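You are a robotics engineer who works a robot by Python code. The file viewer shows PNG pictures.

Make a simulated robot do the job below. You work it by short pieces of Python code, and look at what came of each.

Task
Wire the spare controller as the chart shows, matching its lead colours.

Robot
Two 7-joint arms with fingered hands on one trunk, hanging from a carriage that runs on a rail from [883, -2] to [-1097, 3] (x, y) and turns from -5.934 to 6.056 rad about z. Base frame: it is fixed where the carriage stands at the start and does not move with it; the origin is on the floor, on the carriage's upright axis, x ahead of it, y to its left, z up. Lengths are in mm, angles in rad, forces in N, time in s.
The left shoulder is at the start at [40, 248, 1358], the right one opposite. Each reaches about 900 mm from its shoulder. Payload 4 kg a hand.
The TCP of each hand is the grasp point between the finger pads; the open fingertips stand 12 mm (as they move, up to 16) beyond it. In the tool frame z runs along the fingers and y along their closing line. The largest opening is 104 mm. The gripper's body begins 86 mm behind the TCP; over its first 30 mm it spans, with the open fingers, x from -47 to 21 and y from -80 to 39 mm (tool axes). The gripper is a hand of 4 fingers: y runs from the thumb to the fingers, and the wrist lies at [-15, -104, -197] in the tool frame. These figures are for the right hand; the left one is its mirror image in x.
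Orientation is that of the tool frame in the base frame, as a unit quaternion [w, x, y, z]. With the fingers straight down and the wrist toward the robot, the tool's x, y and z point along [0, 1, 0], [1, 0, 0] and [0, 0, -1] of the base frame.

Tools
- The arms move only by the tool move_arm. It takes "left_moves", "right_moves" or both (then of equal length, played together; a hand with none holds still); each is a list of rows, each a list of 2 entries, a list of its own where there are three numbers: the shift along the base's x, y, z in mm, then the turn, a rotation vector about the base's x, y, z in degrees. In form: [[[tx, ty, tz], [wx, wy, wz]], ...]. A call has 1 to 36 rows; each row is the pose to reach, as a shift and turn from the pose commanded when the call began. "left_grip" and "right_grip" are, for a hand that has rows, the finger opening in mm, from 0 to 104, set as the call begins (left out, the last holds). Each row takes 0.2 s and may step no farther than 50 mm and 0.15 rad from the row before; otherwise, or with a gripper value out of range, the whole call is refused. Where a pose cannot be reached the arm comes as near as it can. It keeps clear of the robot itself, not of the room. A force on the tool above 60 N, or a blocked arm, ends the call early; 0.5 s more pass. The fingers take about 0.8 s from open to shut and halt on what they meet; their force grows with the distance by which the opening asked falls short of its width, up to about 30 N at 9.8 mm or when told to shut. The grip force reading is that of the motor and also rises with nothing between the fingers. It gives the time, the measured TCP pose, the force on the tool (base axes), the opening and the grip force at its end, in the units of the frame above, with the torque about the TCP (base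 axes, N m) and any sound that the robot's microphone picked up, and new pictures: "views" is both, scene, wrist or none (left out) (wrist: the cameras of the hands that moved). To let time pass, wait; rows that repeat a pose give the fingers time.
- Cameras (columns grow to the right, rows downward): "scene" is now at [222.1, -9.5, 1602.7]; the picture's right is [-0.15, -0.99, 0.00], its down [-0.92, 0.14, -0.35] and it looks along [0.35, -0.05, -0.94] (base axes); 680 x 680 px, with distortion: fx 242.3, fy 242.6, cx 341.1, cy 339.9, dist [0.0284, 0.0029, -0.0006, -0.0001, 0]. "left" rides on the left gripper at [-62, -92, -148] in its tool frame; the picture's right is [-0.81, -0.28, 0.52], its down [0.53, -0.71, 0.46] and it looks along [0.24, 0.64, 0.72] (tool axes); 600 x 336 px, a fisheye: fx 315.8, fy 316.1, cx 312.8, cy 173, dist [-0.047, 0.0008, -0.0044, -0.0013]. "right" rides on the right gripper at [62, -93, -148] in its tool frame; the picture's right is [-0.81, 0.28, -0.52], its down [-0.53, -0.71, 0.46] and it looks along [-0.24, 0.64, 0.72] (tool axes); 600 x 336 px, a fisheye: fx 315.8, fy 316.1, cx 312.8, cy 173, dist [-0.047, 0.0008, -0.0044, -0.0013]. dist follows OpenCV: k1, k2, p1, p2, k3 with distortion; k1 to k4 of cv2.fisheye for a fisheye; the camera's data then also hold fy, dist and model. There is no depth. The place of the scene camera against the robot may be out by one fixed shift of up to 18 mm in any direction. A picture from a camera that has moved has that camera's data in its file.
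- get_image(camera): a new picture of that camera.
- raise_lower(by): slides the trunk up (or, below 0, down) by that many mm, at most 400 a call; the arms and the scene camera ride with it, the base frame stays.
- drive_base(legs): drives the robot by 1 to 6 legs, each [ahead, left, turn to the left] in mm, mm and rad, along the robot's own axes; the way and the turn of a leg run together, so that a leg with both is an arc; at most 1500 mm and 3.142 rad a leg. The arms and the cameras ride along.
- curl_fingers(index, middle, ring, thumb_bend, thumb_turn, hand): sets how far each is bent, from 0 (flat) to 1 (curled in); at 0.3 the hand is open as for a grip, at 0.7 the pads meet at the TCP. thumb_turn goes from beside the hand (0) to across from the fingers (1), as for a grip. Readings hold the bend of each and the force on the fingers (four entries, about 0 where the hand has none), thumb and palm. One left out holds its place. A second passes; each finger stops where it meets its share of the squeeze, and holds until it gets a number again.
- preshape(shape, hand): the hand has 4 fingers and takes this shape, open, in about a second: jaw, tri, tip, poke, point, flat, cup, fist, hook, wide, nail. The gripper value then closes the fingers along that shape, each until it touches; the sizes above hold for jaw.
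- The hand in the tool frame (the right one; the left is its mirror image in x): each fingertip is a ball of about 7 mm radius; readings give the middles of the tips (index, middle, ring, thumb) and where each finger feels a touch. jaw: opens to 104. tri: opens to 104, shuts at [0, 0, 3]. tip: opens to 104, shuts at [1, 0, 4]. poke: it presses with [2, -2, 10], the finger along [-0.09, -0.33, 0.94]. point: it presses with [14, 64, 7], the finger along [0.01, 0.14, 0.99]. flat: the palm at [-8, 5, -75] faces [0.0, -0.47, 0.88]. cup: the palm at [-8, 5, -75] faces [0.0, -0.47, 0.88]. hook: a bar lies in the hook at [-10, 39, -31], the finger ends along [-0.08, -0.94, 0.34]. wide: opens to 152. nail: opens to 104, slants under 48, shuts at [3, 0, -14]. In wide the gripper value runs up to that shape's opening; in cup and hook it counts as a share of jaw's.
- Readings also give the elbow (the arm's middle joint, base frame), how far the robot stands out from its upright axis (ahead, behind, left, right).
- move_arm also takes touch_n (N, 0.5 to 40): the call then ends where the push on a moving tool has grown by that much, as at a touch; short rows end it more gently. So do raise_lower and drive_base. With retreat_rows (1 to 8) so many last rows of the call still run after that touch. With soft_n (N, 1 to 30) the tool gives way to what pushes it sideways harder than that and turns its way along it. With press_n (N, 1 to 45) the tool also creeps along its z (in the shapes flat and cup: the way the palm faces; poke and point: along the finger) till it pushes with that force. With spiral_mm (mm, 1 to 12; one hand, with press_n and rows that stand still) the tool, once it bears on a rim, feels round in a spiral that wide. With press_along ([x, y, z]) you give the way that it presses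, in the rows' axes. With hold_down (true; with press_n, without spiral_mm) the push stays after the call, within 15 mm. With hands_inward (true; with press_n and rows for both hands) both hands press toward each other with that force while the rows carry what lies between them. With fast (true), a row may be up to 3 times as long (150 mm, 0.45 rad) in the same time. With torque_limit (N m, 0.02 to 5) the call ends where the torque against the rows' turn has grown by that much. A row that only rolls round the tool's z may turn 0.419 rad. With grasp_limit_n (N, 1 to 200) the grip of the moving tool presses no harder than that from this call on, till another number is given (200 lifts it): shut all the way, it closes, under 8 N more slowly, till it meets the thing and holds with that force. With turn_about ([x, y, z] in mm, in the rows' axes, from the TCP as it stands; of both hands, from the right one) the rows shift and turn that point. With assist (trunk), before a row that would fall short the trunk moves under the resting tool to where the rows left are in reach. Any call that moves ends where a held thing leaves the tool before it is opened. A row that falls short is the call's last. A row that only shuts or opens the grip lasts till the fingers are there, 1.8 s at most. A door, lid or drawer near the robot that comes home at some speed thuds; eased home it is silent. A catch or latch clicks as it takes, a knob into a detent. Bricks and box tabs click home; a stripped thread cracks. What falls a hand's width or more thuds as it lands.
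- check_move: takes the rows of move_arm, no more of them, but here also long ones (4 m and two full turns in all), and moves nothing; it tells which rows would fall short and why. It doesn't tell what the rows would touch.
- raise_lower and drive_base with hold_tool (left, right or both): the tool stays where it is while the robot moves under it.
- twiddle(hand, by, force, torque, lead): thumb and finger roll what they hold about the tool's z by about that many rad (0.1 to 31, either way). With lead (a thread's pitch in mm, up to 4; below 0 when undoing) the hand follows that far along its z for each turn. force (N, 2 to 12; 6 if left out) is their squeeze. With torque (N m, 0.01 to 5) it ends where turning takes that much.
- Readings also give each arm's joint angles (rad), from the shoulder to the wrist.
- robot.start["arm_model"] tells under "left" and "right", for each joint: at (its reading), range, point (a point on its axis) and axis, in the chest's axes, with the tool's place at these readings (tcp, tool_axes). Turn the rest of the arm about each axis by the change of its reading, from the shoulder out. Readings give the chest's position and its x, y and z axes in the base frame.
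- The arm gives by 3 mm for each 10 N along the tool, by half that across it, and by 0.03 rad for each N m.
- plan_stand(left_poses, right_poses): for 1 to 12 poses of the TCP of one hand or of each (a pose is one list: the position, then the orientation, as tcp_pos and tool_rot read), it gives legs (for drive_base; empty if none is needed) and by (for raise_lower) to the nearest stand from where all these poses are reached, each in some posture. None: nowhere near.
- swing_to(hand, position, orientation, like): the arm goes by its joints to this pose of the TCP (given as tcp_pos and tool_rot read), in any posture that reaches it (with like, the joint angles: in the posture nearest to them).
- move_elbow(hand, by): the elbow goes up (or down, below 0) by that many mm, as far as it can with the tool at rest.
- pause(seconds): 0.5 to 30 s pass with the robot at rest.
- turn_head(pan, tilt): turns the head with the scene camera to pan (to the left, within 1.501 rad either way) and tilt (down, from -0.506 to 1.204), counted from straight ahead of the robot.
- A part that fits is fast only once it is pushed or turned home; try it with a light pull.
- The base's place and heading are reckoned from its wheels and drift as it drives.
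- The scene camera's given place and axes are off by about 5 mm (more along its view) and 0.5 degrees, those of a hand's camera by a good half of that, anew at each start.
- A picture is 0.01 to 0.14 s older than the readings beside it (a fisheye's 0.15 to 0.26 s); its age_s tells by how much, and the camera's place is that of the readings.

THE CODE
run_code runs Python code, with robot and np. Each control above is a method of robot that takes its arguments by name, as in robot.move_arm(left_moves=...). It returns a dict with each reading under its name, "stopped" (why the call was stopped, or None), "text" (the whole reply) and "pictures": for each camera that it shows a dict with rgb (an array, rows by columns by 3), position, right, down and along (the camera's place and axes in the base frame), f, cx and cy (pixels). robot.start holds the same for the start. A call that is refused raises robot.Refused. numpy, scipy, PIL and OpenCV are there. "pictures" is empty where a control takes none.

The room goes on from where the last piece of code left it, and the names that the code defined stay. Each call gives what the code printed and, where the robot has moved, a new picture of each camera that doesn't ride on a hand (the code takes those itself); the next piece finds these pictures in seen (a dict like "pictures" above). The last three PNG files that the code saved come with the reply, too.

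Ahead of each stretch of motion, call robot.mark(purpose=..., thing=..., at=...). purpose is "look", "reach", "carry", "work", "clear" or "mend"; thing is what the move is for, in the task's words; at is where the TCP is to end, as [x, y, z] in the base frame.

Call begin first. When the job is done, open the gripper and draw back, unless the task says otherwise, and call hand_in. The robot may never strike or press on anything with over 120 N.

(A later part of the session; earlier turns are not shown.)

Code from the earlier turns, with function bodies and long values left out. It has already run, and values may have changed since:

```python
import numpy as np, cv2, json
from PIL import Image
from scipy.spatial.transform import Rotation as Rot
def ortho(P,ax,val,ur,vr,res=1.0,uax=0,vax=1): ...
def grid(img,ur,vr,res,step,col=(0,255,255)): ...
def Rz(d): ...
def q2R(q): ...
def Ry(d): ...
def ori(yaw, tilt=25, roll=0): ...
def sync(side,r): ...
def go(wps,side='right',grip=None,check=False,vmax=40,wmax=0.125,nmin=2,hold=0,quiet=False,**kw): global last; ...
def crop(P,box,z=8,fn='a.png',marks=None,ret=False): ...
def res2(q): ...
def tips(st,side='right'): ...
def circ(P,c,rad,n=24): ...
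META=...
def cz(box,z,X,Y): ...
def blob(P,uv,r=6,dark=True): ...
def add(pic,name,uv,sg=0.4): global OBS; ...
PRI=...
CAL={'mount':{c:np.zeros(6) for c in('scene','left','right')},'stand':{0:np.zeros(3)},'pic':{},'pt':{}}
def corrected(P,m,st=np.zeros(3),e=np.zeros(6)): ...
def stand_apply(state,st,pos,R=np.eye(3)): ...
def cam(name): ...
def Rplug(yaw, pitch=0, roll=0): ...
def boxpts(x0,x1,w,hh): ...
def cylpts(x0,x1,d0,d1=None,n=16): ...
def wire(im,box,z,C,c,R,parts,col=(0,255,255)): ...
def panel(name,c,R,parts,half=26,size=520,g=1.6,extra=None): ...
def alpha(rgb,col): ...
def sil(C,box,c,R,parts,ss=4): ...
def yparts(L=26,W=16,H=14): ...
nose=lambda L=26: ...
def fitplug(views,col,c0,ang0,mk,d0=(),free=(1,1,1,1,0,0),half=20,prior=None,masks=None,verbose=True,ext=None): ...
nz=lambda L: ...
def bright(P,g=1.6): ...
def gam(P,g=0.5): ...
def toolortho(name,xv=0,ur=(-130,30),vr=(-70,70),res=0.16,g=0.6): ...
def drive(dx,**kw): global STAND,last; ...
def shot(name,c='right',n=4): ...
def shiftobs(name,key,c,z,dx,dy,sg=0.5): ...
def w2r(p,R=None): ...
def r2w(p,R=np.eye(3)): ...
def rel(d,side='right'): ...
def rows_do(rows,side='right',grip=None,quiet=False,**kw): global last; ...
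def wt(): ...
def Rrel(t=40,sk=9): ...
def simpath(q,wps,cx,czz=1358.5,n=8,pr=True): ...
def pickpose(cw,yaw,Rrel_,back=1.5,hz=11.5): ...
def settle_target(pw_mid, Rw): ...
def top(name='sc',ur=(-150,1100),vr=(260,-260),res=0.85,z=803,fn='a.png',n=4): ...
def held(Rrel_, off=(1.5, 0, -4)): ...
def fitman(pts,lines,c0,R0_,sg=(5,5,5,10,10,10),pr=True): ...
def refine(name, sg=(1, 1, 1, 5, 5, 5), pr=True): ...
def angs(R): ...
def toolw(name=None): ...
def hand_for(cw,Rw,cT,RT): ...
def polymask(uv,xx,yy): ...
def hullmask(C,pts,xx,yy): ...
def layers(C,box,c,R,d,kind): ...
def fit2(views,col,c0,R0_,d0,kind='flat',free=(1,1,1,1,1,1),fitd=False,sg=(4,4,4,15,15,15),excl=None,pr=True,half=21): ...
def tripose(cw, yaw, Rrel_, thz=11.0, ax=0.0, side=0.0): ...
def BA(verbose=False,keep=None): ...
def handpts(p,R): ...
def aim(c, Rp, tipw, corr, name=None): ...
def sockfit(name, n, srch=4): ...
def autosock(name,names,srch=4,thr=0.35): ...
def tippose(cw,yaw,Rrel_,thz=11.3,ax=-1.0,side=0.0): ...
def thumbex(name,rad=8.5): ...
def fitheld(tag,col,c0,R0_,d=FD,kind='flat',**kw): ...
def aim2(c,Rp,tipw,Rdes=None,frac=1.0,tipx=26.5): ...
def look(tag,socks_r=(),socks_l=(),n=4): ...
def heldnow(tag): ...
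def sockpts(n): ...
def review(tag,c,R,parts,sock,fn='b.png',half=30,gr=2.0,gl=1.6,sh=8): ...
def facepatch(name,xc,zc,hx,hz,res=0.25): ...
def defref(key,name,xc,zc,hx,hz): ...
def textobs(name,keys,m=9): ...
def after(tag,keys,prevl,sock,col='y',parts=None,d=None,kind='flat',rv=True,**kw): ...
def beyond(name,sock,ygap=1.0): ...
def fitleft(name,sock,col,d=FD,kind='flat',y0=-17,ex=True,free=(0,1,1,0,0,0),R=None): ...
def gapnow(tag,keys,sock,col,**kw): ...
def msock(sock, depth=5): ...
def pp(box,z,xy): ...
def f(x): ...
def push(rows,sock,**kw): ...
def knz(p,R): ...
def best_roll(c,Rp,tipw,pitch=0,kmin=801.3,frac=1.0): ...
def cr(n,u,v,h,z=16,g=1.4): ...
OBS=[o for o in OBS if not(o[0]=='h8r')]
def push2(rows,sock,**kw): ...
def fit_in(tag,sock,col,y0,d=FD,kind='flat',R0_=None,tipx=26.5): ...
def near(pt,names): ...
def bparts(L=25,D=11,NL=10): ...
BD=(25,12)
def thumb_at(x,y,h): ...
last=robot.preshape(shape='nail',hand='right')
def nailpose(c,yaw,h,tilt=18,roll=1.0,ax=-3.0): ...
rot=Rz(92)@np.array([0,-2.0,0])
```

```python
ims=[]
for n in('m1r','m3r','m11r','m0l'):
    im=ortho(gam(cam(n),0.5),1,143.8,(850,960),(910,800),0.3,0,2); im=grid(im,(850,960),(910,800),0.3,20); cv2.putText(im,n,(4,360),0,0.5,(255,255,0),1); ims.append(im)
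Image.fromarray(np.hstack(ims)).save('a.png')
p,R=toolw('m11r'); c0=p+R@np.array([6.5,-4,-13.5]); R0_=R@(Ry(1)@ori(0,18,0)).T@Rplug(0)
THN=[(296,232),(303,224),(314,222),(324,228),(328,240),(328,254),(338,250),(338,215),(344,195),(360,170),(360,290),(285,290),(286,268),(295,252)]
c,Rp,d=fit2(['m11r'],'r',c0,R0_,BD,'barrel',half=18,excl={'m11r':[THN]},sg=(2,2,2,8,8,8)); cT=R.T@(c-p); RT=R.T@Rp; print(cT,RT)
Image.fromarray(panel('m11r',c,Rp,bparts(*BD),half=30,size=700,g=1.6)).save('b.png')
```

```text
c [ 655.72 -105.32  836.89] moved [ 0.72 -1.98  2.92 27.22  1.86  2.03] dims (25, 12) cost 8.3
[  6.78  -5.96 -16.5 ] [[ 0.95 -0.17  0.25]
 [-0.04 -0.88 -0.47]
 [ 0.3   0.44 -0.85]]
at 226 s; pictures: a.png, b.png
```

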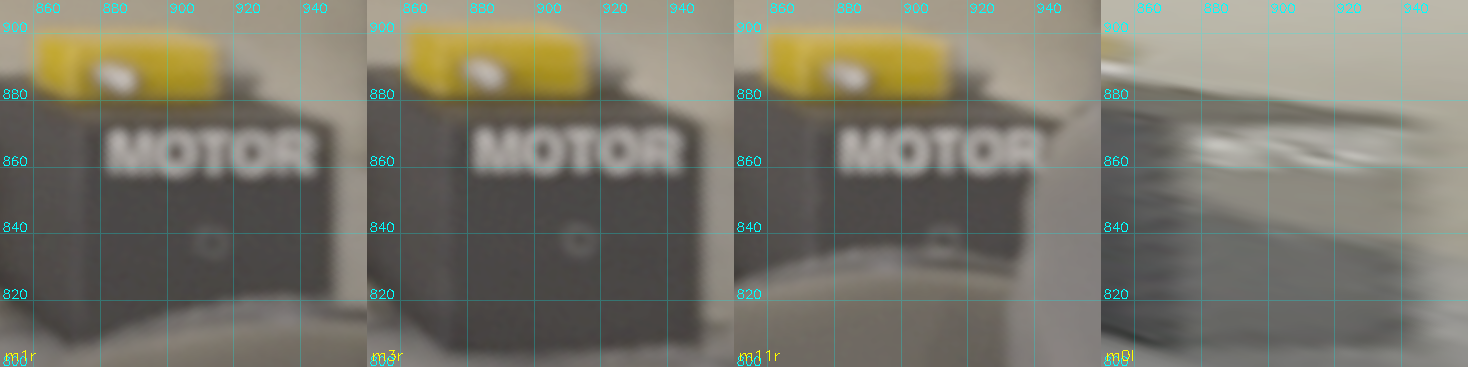

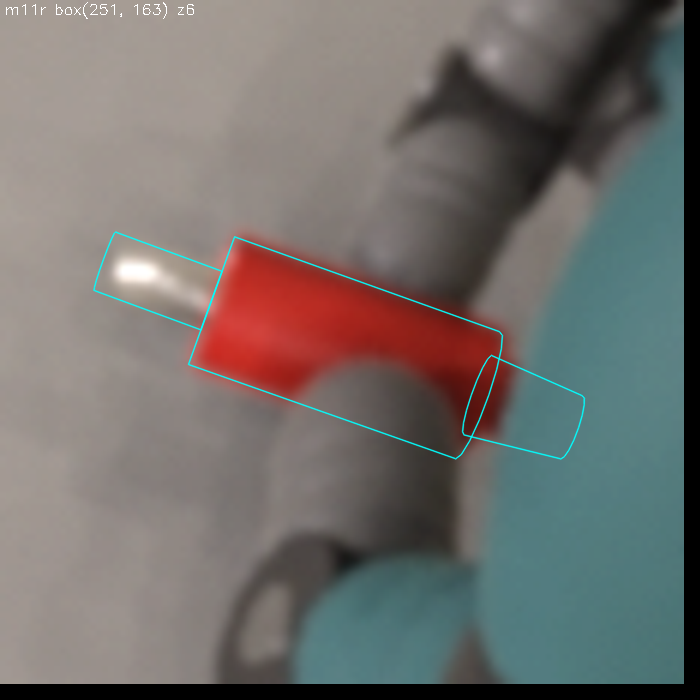

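```python
cT=np.array([6.0,-4.6,-14.3]); aT=np.array([0.953,-0.04,0.3]); aT/=np.linalg.norm(aT)
def frame_from(a):
    a=np.array(a,float)/np.linalg.norm(a); y=np.cross([0,0,1.],a); y/=np.linalg.norm(y); return np.c_[a,y,np.cross(a,y)]
RT=frame_from(aT)
PRI['MOT']=np.array([913,143.8,838.]); CAL['pt']['MOT']=np.array([913,143.8,837.9])
O18=ori(0,18,0)
wps=[((662,-60,875),Rz(68)@Ry(6)@O18),((668,25,895),Rz(14)@Ry(42)@O18)]
ck=go(wps,check=True)
if 'every row' in ck['text']:
    r=go(wps,vmax=25,wmax=0.11,quiet=True); print(last['right_finger forces'],last['right_fingertips'],last.get('right_touch'))
    drive(248)
    look('n0'); top('sc',ur=(450,1130),res=0.5,fn='b.png')
    autosock('n0l',('SUP','MOT'),3); autosock('n0r',('IN','SUP','MOT'),5)
    Image.fromarray(np.hstack([cam('n0r')['rgb'],cam('n0l')['rgb']]).astype(np.uint8)).save('a.png')
```

```text
13 rows: every row is in reach
right fingertips at the last pose, as now bent (base frame): [[683.0, 28.0, 899.0], [707.0, 6.0, 936.0], [711.0, -11.0, 938.0], [669.0, 22.0, 915.0]]
[12.9, 0.0, 0.0, 0.0, 12.9, 0.1] [[3.8, 9.0, -14.4], [-9.2, -1.3, -58.9], [-25.0, -4.0, -66.4], [3.0, -12.4, -15.4]] [[3.4, 4.0, -13.8], None, None, [2.7, -6.5, -13.3]]
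time 235.1
stopped stopped in leg 1: the robot was blocked (the scanner: something stands in an arm's way); the commanded pose is now the measured one
right_tcp_pos [770.4, 22.5, 894.3]
right_tool_rot [-0.334, 0.609, 0.694, -0.188]
right_contact_force [0.5, -0.7, -0.2]
right_ft_torque [-0.02, 0.01, 0.0]
right_grip_width 6.0
right_gripper_force 13.2
right_bend [0.75, 1.0, 1.0, 0.5, 1.0]
right_finger forces [12.8, 0.0, 0.0, 0.0, 12.9, 0.0]
right_fingertips [[3.8, 9.0, -14.4], [-9.2, -1.3, -58.9], [-25.0, -4.0, -66.4], [3.0, -12.4, -15.4]]
right_joint angles [0.724, 0.457, -1.368, 1.791, 0.988, -1.347, 1.192]
right_elbow [706.2, -368.0, 1134.6]
chest position [458.2, -1.1, 1359.1]
robot x, y, heading [458.8, -1.7, -0.009]
stands out [424.0, 296.0, 353.0, 432.0]
* right_touch [[3.1, 5.5, -13.3], None, None, [2.4, -6.9, -13.7]]
* stops so far 1
* stopped in leg 1 the robot was blocked (the scanner: something stands in an arm's way); the commanded pose is now the measured one
n0l: SUP [-0.1 -1. ] q0.03 ; MOT [ 0.4 -1. ] q0.53 REJ; 
n0r: IN [ 0.  -0.1] q0.04 ; SUP [0.4 0. ] q0.03 ; MOT out;
at 235 s; pictures: scene, b.png, a.png
```

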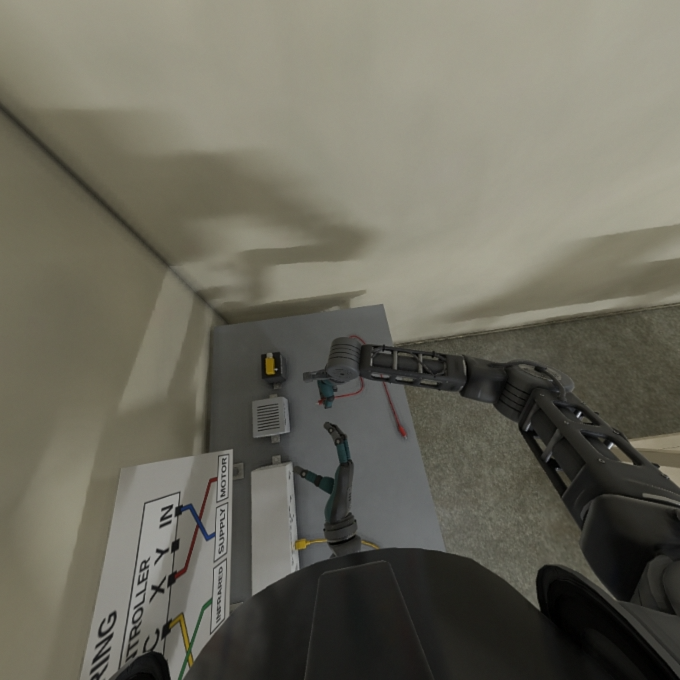

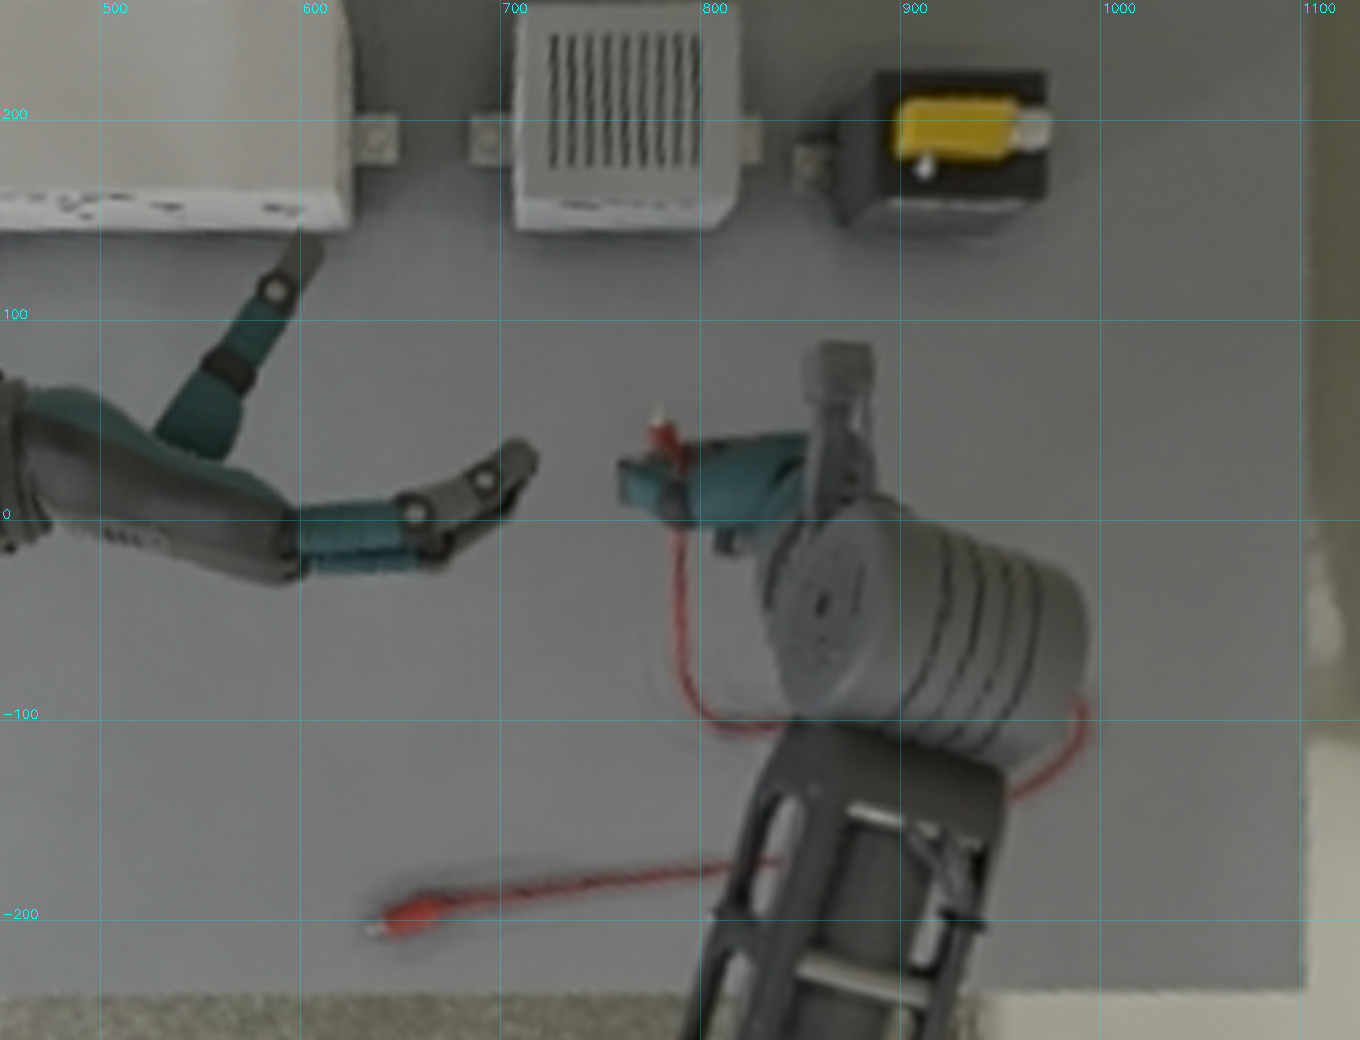

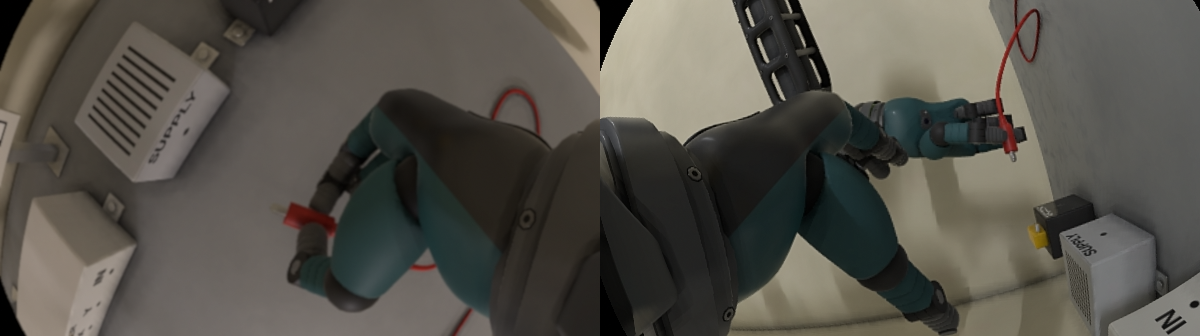

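```python
print(last['left_elbow'],last['left_contact_force'],last['left_joint angles'],last.get('heard'))
BA()
ims=[]
for n in('s4','sc'):
    im=ortho(gam(cam(n),0.8),1,325,(230,740),(1200,800),0.8,0,2); ims.append(grid(im,(230,740),(1200,800),0.8,100))
Image.fromarray(np.hstack(ims)).save('a.png')
im=ortho(gam(cam('n0l'),0.5),1,143.8,(850,960),(910,800),0.2,0,2)
Image.fromarray(np.hstack([grid(im,(850,960),(910,800),0.2,20)[:550,:550],crop(bright(cam('n0l'),2.2),(425,185,480,240),10,ret=True)])).save('b.png')
q=np.array(last['right_joint angles'])
for roll,tilt in((30,18),(40,18),(40,28),(50,18),(50,28)):
    R=Ry(roll)@ori(0,tilt,0); p=np.array([913,143.8-13,838])-R@cT; print(roll,tilt,end=' '); simpath(q,[(p,R)],458.2)
```

```text
[251.4, 278.1, 1153.0] [-0.3, 0.2, 0.6] [-0.955, 0.161, -0.841, 2.046, 0.848, 0.929, -2.574] None
cost 142.6 mount {'scene': array([-0.84,  0.22, -3.64,  1.25, -0.35, -2.1 ]), 'left': array([ 0.86,  1.35, -4.93,  0.16, -3.02,  0.33]), 'right': array([ 1.68,  2.29,  2.  , -1.05,  0.7 ,  2.77])} stand [0.44 0.19 2.59]
{'A': array([357.38, 143.9 , 837.75]), 'B': array([402.38, 143.81, 837.81]), 'C': array([447.33, 143.78, 837.76]), 'X': array([507.36, 143.79, 837.77]), 'Y': array([552.49, 143.87, 837.7 ]), 'IN': array([604.55, 143.85, 837.79]), 'INF': array([191.7 , 143.91, 837.65]), 'SUP': array([763.03, 143.9 , 837.8 ]), 'COL': array([ 61.72, 143.96, 837.52])}
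30 18 err 0.000 q [ 0.77  0.05 -1.36  1.12  0.77 -1.07  1.25] el [ 271. -233. 1129.] wr [ 452.   54. 1033.]
40 18 err 0.000 q [ 0.8  -0.03 -1.31  0.94  0.97 -1.13  1.1 ] el [ 278. -209. 1139.] wr [ 486.   54. 1031.]
40 28 err 0.000 q [ 0.73  0.05 -1.26  1.04  0.98 -1.03  1.17] el [ 265. -237. 1123.] wr [ 476.   26. 1018.]
50 18 err 0.000 q [ 0.84 -0.15 -1.27  0.67  1.14 -1.21  0.94] el [ 283. -172. 1155.] wr [ 519.   54. 1022.]
50 28 err 0.000 q [ 0.77 -0.04 -1.22  0.84  1.15 -1.12  1.04] el [ 273. -208. 1134.] wr [ 507.   26. 1012.]
at 235 s; pictures: a.png, b.png
```

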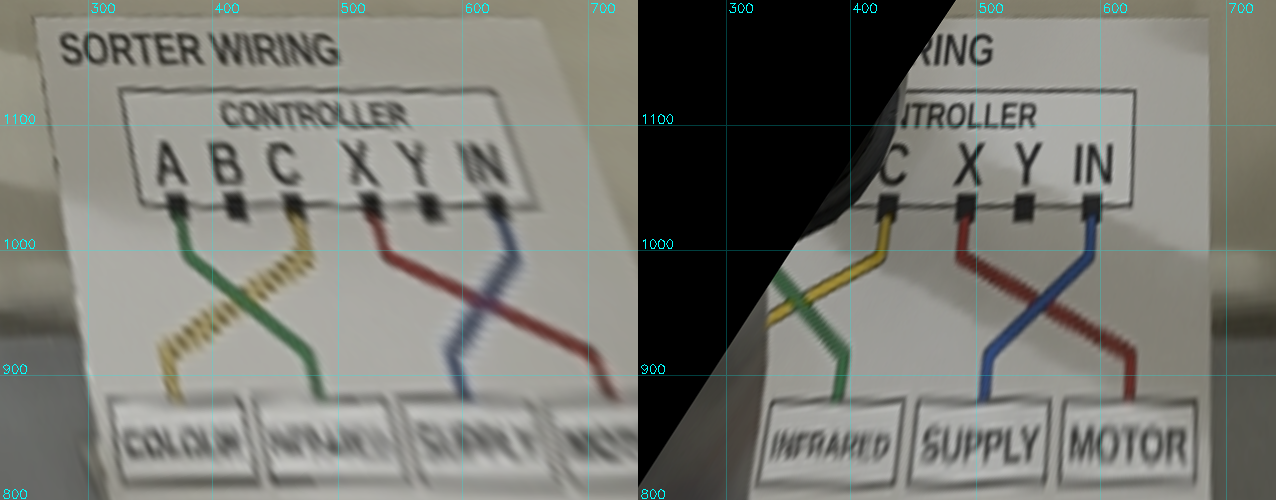

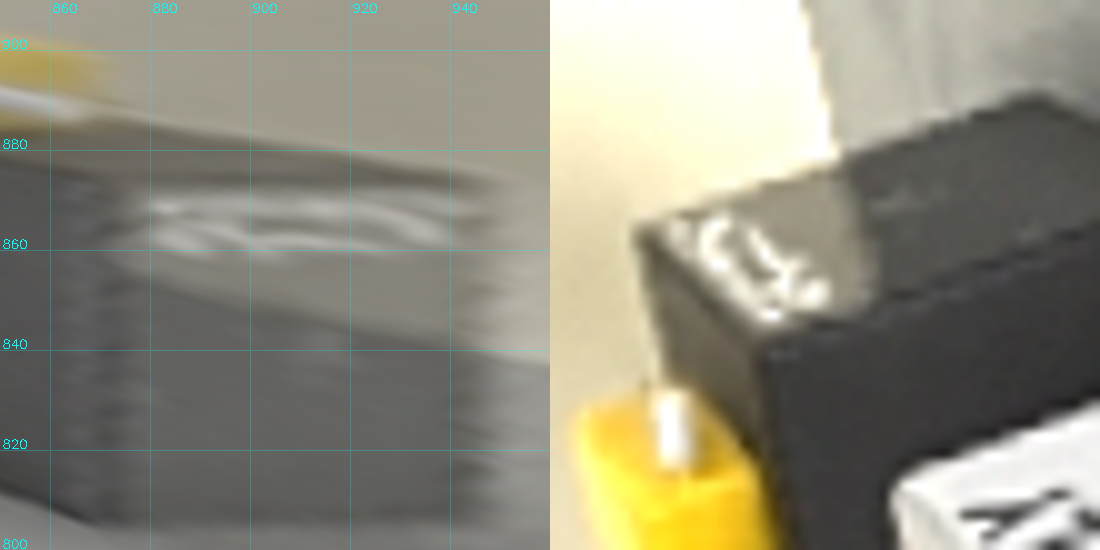

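```python
SM=np.array([913.2,143.9,837.8]); CAL['pt']['MOT']=SM.copy(); TIPB=22.7
Rh=Ry(40)@ori(0,30,0)
ph,Rh=w2r(SM+[0,-26,4]-Rh@(cT+aT*TIPB),Rh); print(ph)
wps=[((850,55,875),Rz(5)@Ry(41)@ori(0,26,0)),(ph,Rh)]
ck=go(wps,check=True)
if 'every row' in ck['text']:
    r=go(wps,vmax=25,wmax=0.11,hold=1,quiet=True); print(last['right_contact_force'],last['right_finger forces'],last['right_fingertips'],last.get('right_touch'))
    look('n1',('SUP','MOT'),('SUP',)); top('sc',ur=(450,1130),res=0.6,fn='b.png')
    c0,R0_=heldnow('n1')
    review('n1',c0,R0_,bparts(25.4,12.3),'MOT',fn='a.png',sh=20,half=42,gr=2.0,gl=1.8)
```

```text
[904.18  96.37 822.71]
5 rows: every row is in reach
right fingertips at the last pose, as now bent (base frame): [[920.0, 93.0, 828.0], [932.0, 59.0, 861.0], [929.0, 42.0, 860.0], [904.0, 92.0, 842.0]]
[-0.3, 0.5, 0.9] [12.7, 0.1, 0.1, 0.1, 12.5, 0.0] [[5.7, 8.7, -13.0], [-9.2, -1.3, -58.9], [-24.9, -2.5, -67.5], [4.7, -12.9, -14.0]] [[5.5, 5.5, -13.7], None, None, [5.1, -6.2, -12.6]]
n1r: SUP out; MOT [0.3 1.1] q0.07 ; 
n1r pic err [ 0.3   0.18  0.04  0.8  -1.24 -0.59] res px [-0. -0.]
n1l: SUP [0. 0.] q0.04 ; 
n1l pic err [ 0.01 -0.01  0.   -0.01 -0.05 -0.07] res px [-0. -0.]
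at 237 s; pictures: scene, b.png, a.png
```

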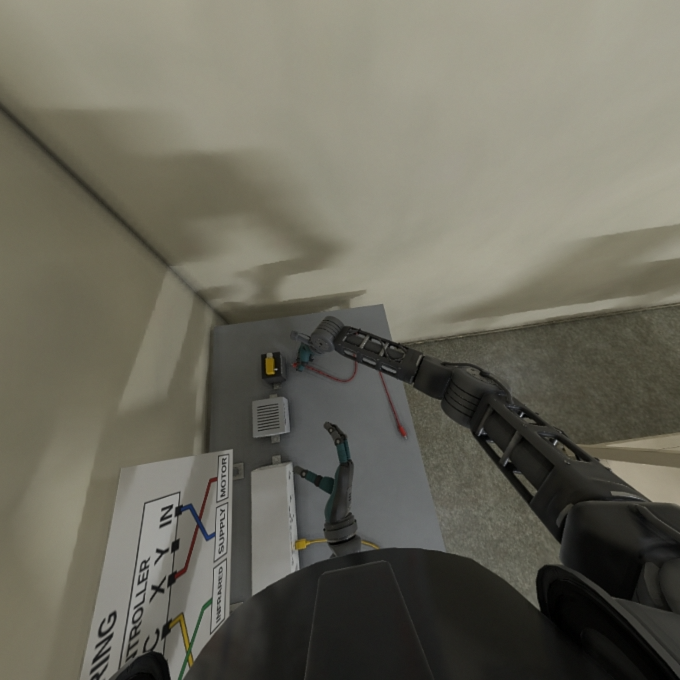

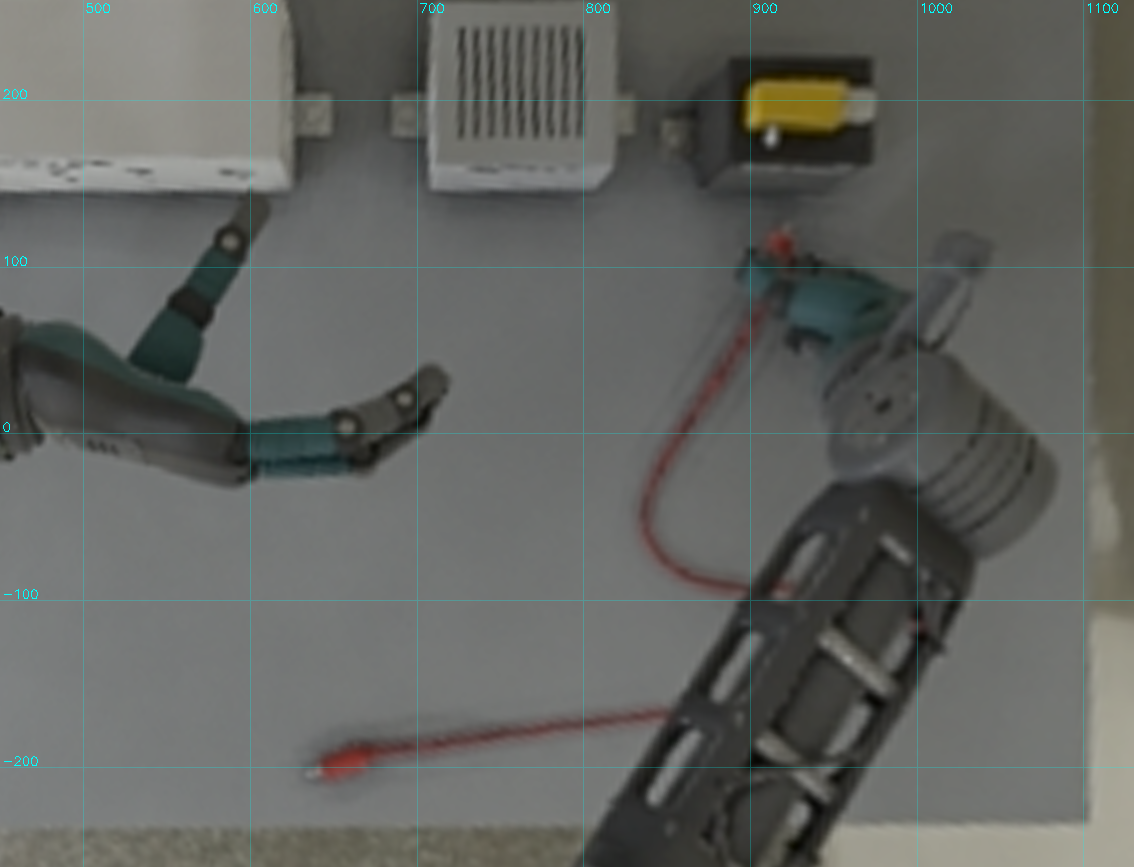

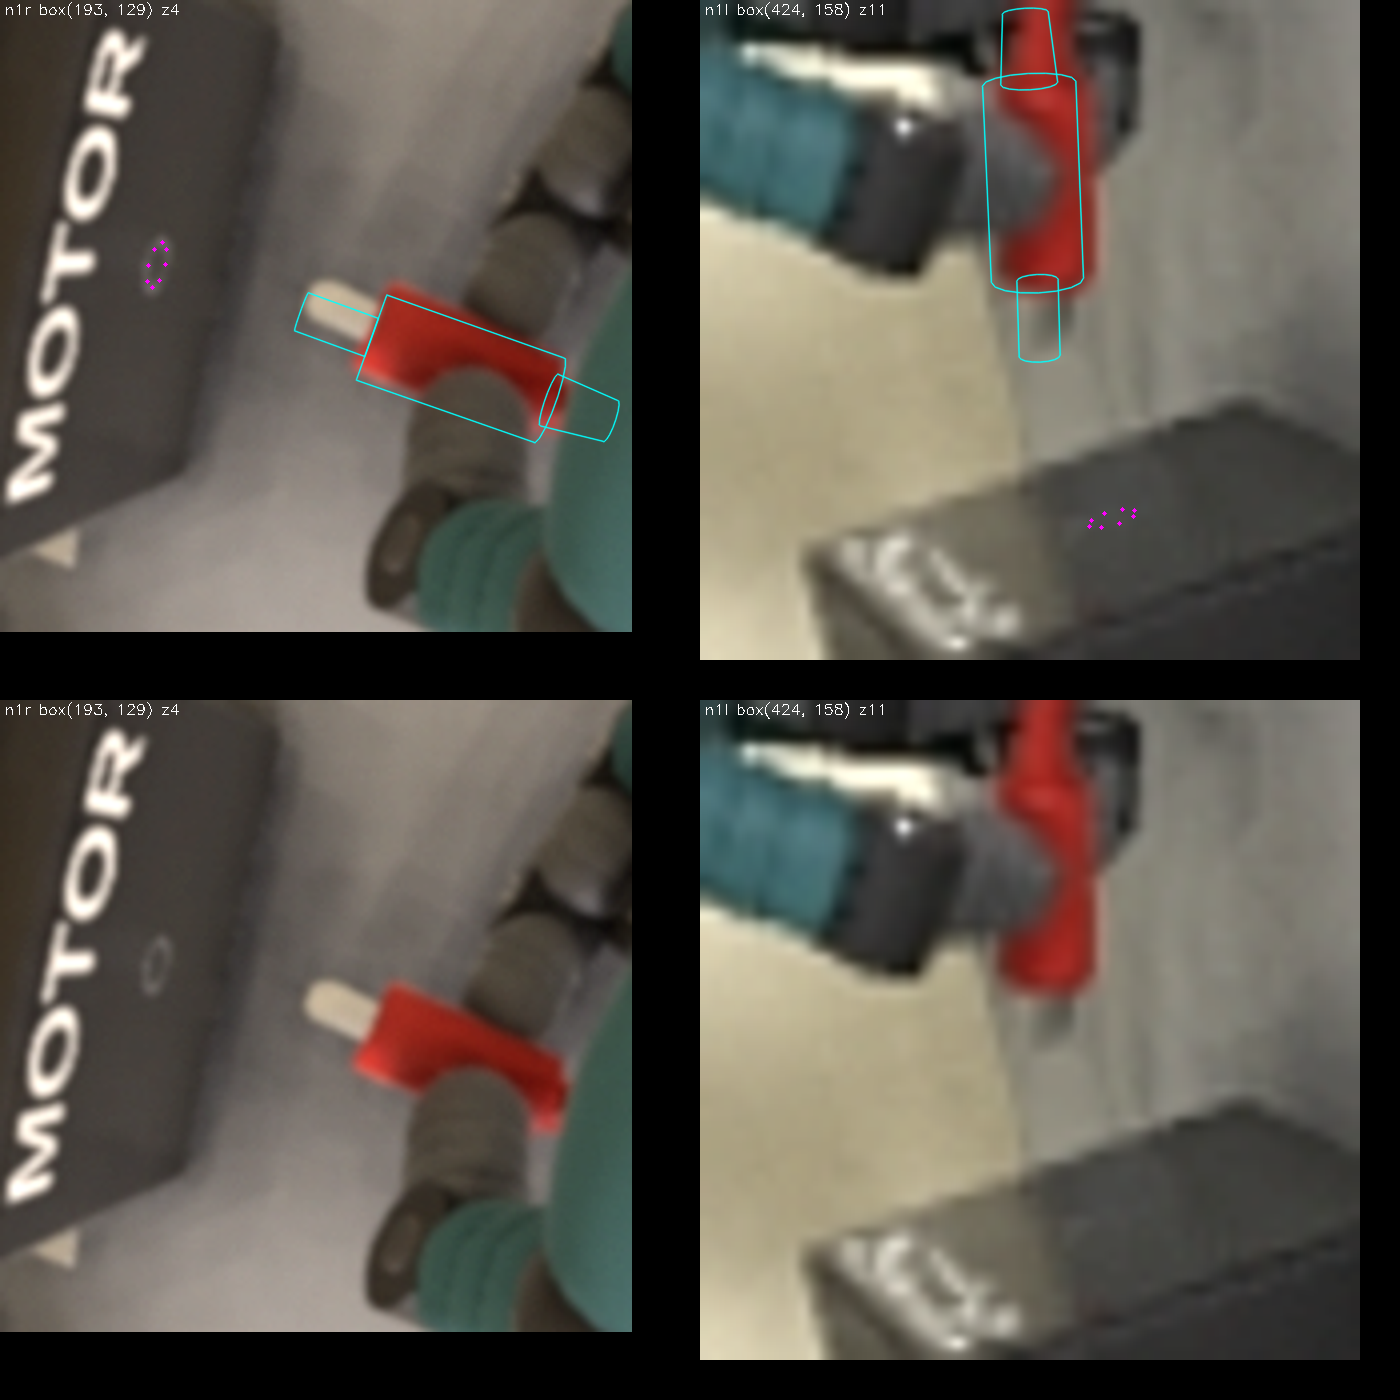

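```python
def thumbexN(name,rad=7.6):
    C=cam(name); st=C['state']; T=stand_apply(st,CAL['stand'][META[name][1]],tips(st))[0]; R=q2R(st['right_tool_rot'])
    uv=np.vstack([circ(C,T[3]+R@[0,-0.5,0],rad),circ(C,T[3]+R@[0,-25,-6],rad+2)]); return uv[cv2.convexHull(uv.astype(np.float32),returnPoints=False)[:,0]]
THN=[(293,236),(299,224),(311,220),(322,224),(327,234),(327,252),(334,250),(334,215),(340,195),(360,170),(360,290),(283,290),(284,268),(293,252)]
def fitB(tag,col,c0,a0,d=(25,12),sock=None,sg=(3,3,3,8,8,8),fitd=False,views='rl'):
    ex={tag+'r':[THN]+([beyond(tag+'r',sock,4)] if sock else []),tag+'l':[thumbexN(tag+'l')]+([beyond(tag+'l',sock,4)] if sock else [])}
    c,R,dd=fit2([tag+v for v in views],col,c0,frame_from(a0),d,'barrel',free=(1,1,1,1,0,1),sg=sg,half=18,excl=ex,fitd=fitd,pr=fitd)
    return c,frame_from(R[:,0])
c,Rp=fitB('n1','r',c0+[0,0,-2],R0_[:,0],fitd=True); print(c-SM,angs(Rp)[:2])
c,Rp=fitB('n1','r',c0+[0,0,-2],R0_[:,0]); print(c-SM,angs(Rp)[:2],'tip',c+Rp[:,0]*TIPB-SM)
p,R=toolw('n1r'); cT=R.T@(c-p); aT=R.T@Rp[:,0]; RT=frame_from(aT); print(cT,aT)
defref('M1r','n1r',897,864,17,9); defref('M2r','n1r',929,864,17,9)
review('n1',c,Rp,bparts(25,12),'MOT',fn='a.png',sh=5,half=24,gr=2.0,gl=1.8)
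```

```text
c [910.75  98.44 836.72] moved [ 0.4   0.52  0.49  0.89  0.   -5.47] dims [26.28 13.13] cost 7.8
[ -2.45 -45.46  -1.08] [-12.1  11.8]
[ -1.96 -44.9   -1.38] [-10.9  11.9] tip [  2.26 -23.09   3.28]
[  6.52  -2.76 -13.04] [0.97 0.01 0.24]
at 237 s; pictures: a.png
```

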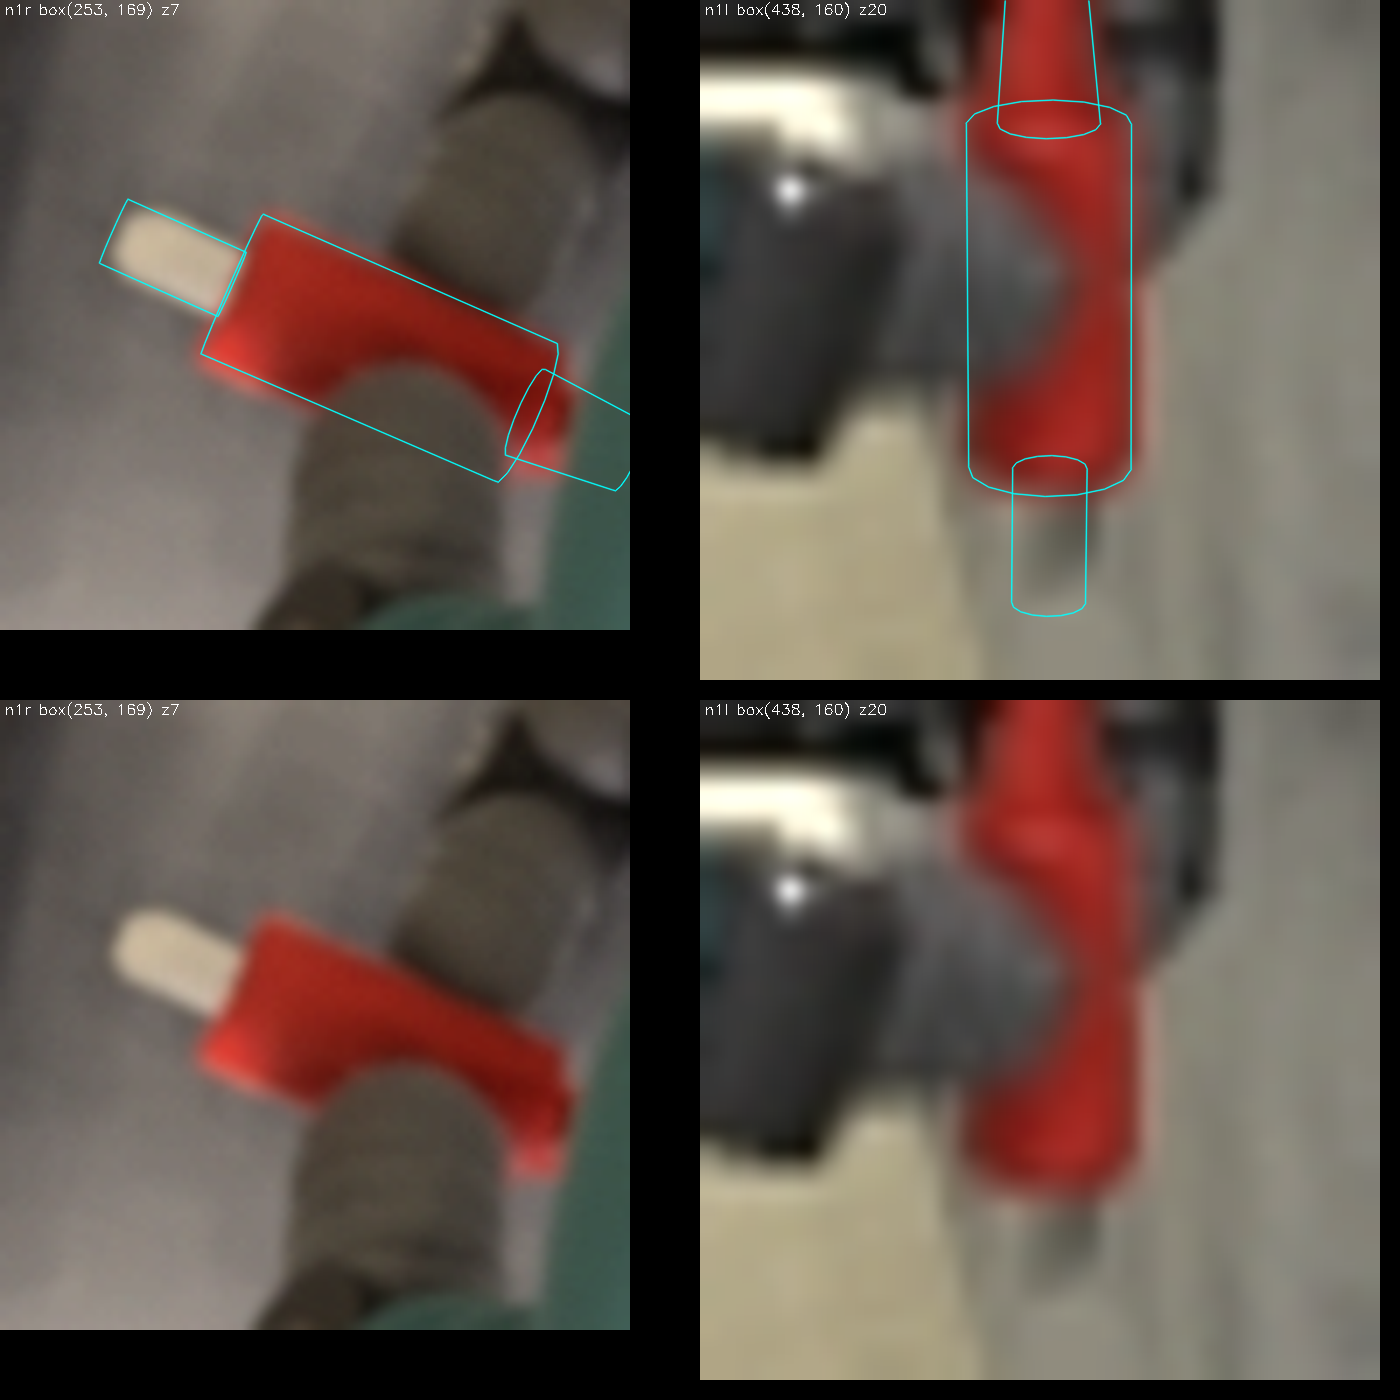

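```python
BD=(26,12.8); TIPB=22.5
def rot_to(a,b):
    a=np.array(a,float)/np.linalg.norm(a); b=np.array(b,float)/np.linalg.norm(b); v=np.cross(a,b); return Rot.from_rotvec(v/max(np.linalg.norm(v),1e-9)*np.arctan2(np.linalg.norm(v),a@b))
def aimB(c,Rp,tipw,frac=1.0,ades=(0,1,0)):
    corr=Rot.from_rotvec(rot_to(Rp[:,0],ades).as_rotvec()*frac).as_matrix()
    return aim2(c,Rp,tipw,corr@Rp,1.0,tipx=TIPB)
c,Rp=fitB('n1','r',c,Rp[:,0],d=BD); print(c-SM,angs(Rp)[:2],'tip',c+Rp[:,0]*TIPB-SM)
p,R=toolw('n1r'); cT=R.T@(c-p); aT=R.T@Rp[:,0]; RT=frame_from(aT); print(cT,aT)
t=aimB(c,Rp,SM+[0,-3.5,0],0.5)
r=go([t],vmax=7,wmax=0.05,hold=1,quiet=True); print(last['right_contact_force'],last['right_finger forces'],last['right_fingertips'])
look('n2',(),('SUP',)); textobs('n2r',['M1r','M2r']); refine('n2r')
c0,R0_=heldnow('n2')
c,Rp=fitB('n2','r',c0,R0_[:,0],d=BD); print(angs(Rp)[:2],'tip',c+Rp[:,0]*TIPB-SM)
review('n2',c,Rp,bparts(*BD,9.5),'MOT',fn='a.png',sh=14,half=24,gr=2.2,gl=2.0)
```

```text
[ -2.32 -45.34  -1.13] [-11.8  11.9] tip [  2.18 -23.8    3.52]
[  6.11  -3.2  -13.23] [0.97 0.02 0.23]
[0.1, -0.3, 0.3] [12.6, 0.0, 0.0, 0.0, 12.3, 0.0] [[5.7, 8.7, -13.0], [-9.2, -1.3, -58.9], [-24.9, -2.9, -66.3], [4.7, -12.9, -14.0]]
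n2l: SUP [ 0.  -1.3] q0.03 ; 
n2l pic err [-0.1   0.31  0.1   1.17 -0.41  2.54] res px [0. 0.]
n2r M1r [-1.25  0.   -4.5 ] ncc 0.91 ; n2r M2r [-0.5  0.  -4. ] ncc 0.91 ; 
n2r pic err [ 0.3   0.36  0.81  1.8  -0.05 -1.57] res px [-0.1  0.1  0.1 -0.1]
[-3.6  8.7] tip [-1.59 -2.73  0.91]
at 238 s; pictures: scene, a.png
```

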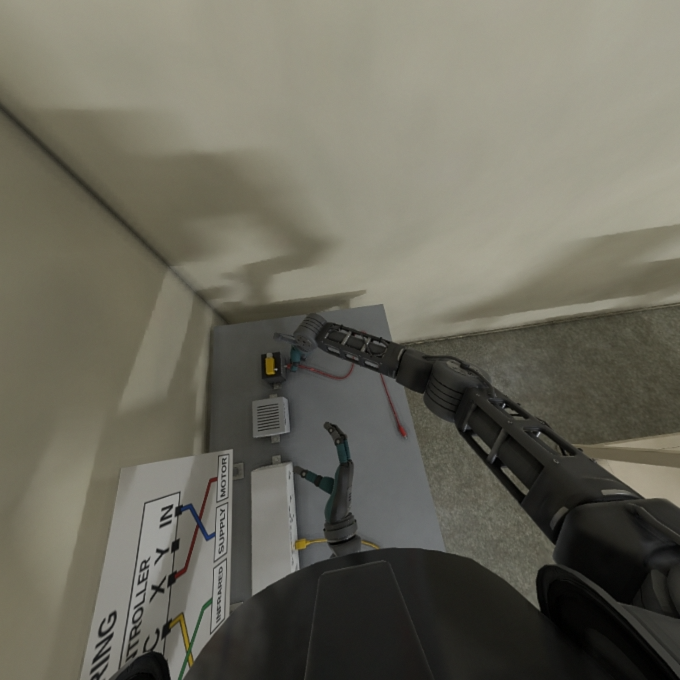

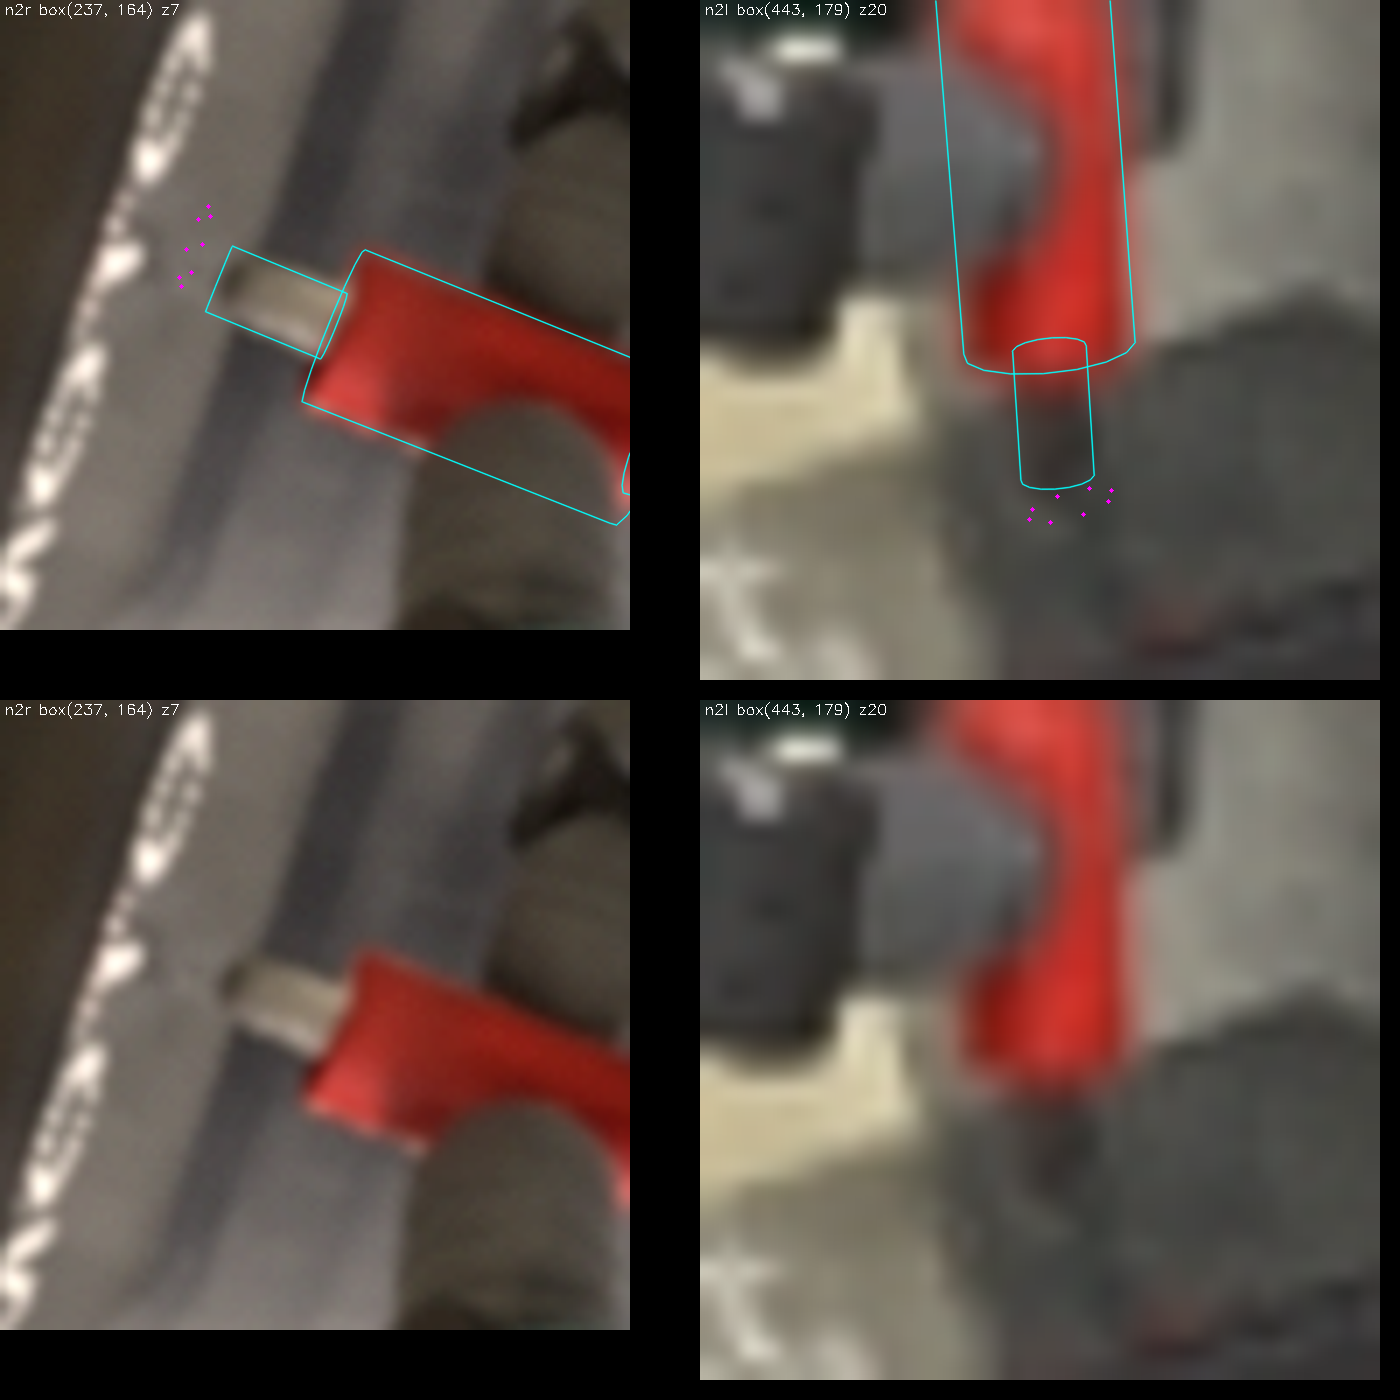

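```python
robot.mark(purpose='work',thing='red lead, push plug into MOTOR',at=[905,128,826])
a_est=Rplug(-4.5,7.0)[:,0]; Rp_e=frame_from(a_est); tip=c+Rp[:,0]*TIPB+[0,0,-0.3]; c_e=tip-a_est*TIPB
wps=[aimB(c_e,Rp_e,SM+[0,-2,0],0.25),aimB(c_e,Rp_e,SM+[0,0.5,0],0.5),aimB(c_e,Rp_e,SM+[0,3,0],0.9),aimB(c_e,Rp_e,SM+[0,6,0],1.0)]
r=go(wps,vmax=1.5,wmax=0.02,touch_n=2.5,quiet=True); print(last['stopped'],last['right_tcp_pos'],last['right_contact_force'],last['right_finger forces'],last['right_fingertips'],last.get('heard'))
look('n3',(),('SUP',)); textobs('n3r',['M1r','M2r'],m=12); 
if any(o[0]=='n3r' for o in OBS): refine('n3r')
c0,R0_=heldnow('n3')
c,Rp=fitB('n3','r',c0,R0_[:,0],d=BD); print(angs(Rp)[:2],'tip',c+Rp[:,0]*TIPB-SM)
review('n3',c,Rp,bparts(*BD,9.5),'MOT',fn='a.png',sh=10,half=24,gr=2.2,gl=2.0)
```

```text
stopped in row 8 (right hand): the force on the tool changed by as much as was asked; the commanded pose now lies on the row's line, as far along as the tool got [905.1, 117.6, 825.5] [-0.8, -1.8, 0.0] [16.4, 0.1, 0.0, 0.0, 17.7, 0.1] [[3.7, 8.0, -14.3], [-9.0, -1.7, -58.3], [-25.2, -4.9, -65.4], [4.7, -12.9, -14.0]] None
n3l: SUP [0.  0.2] q0.03 ; 
n3l pic err [ 0.02 -0.05 -0.01 -0.16  0.03 -0.38] res px [-0. -0.]
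n3r M1r [-12.   0.  12.] ncc 0.12 REJ; n3r M2r [ -9.5   0.  -12. ] ncc 0.11 REJ; 
[1.3 4.7] tip [-2.38  3.55  0.78]
at 241 s; pictures: scene, a.png
```

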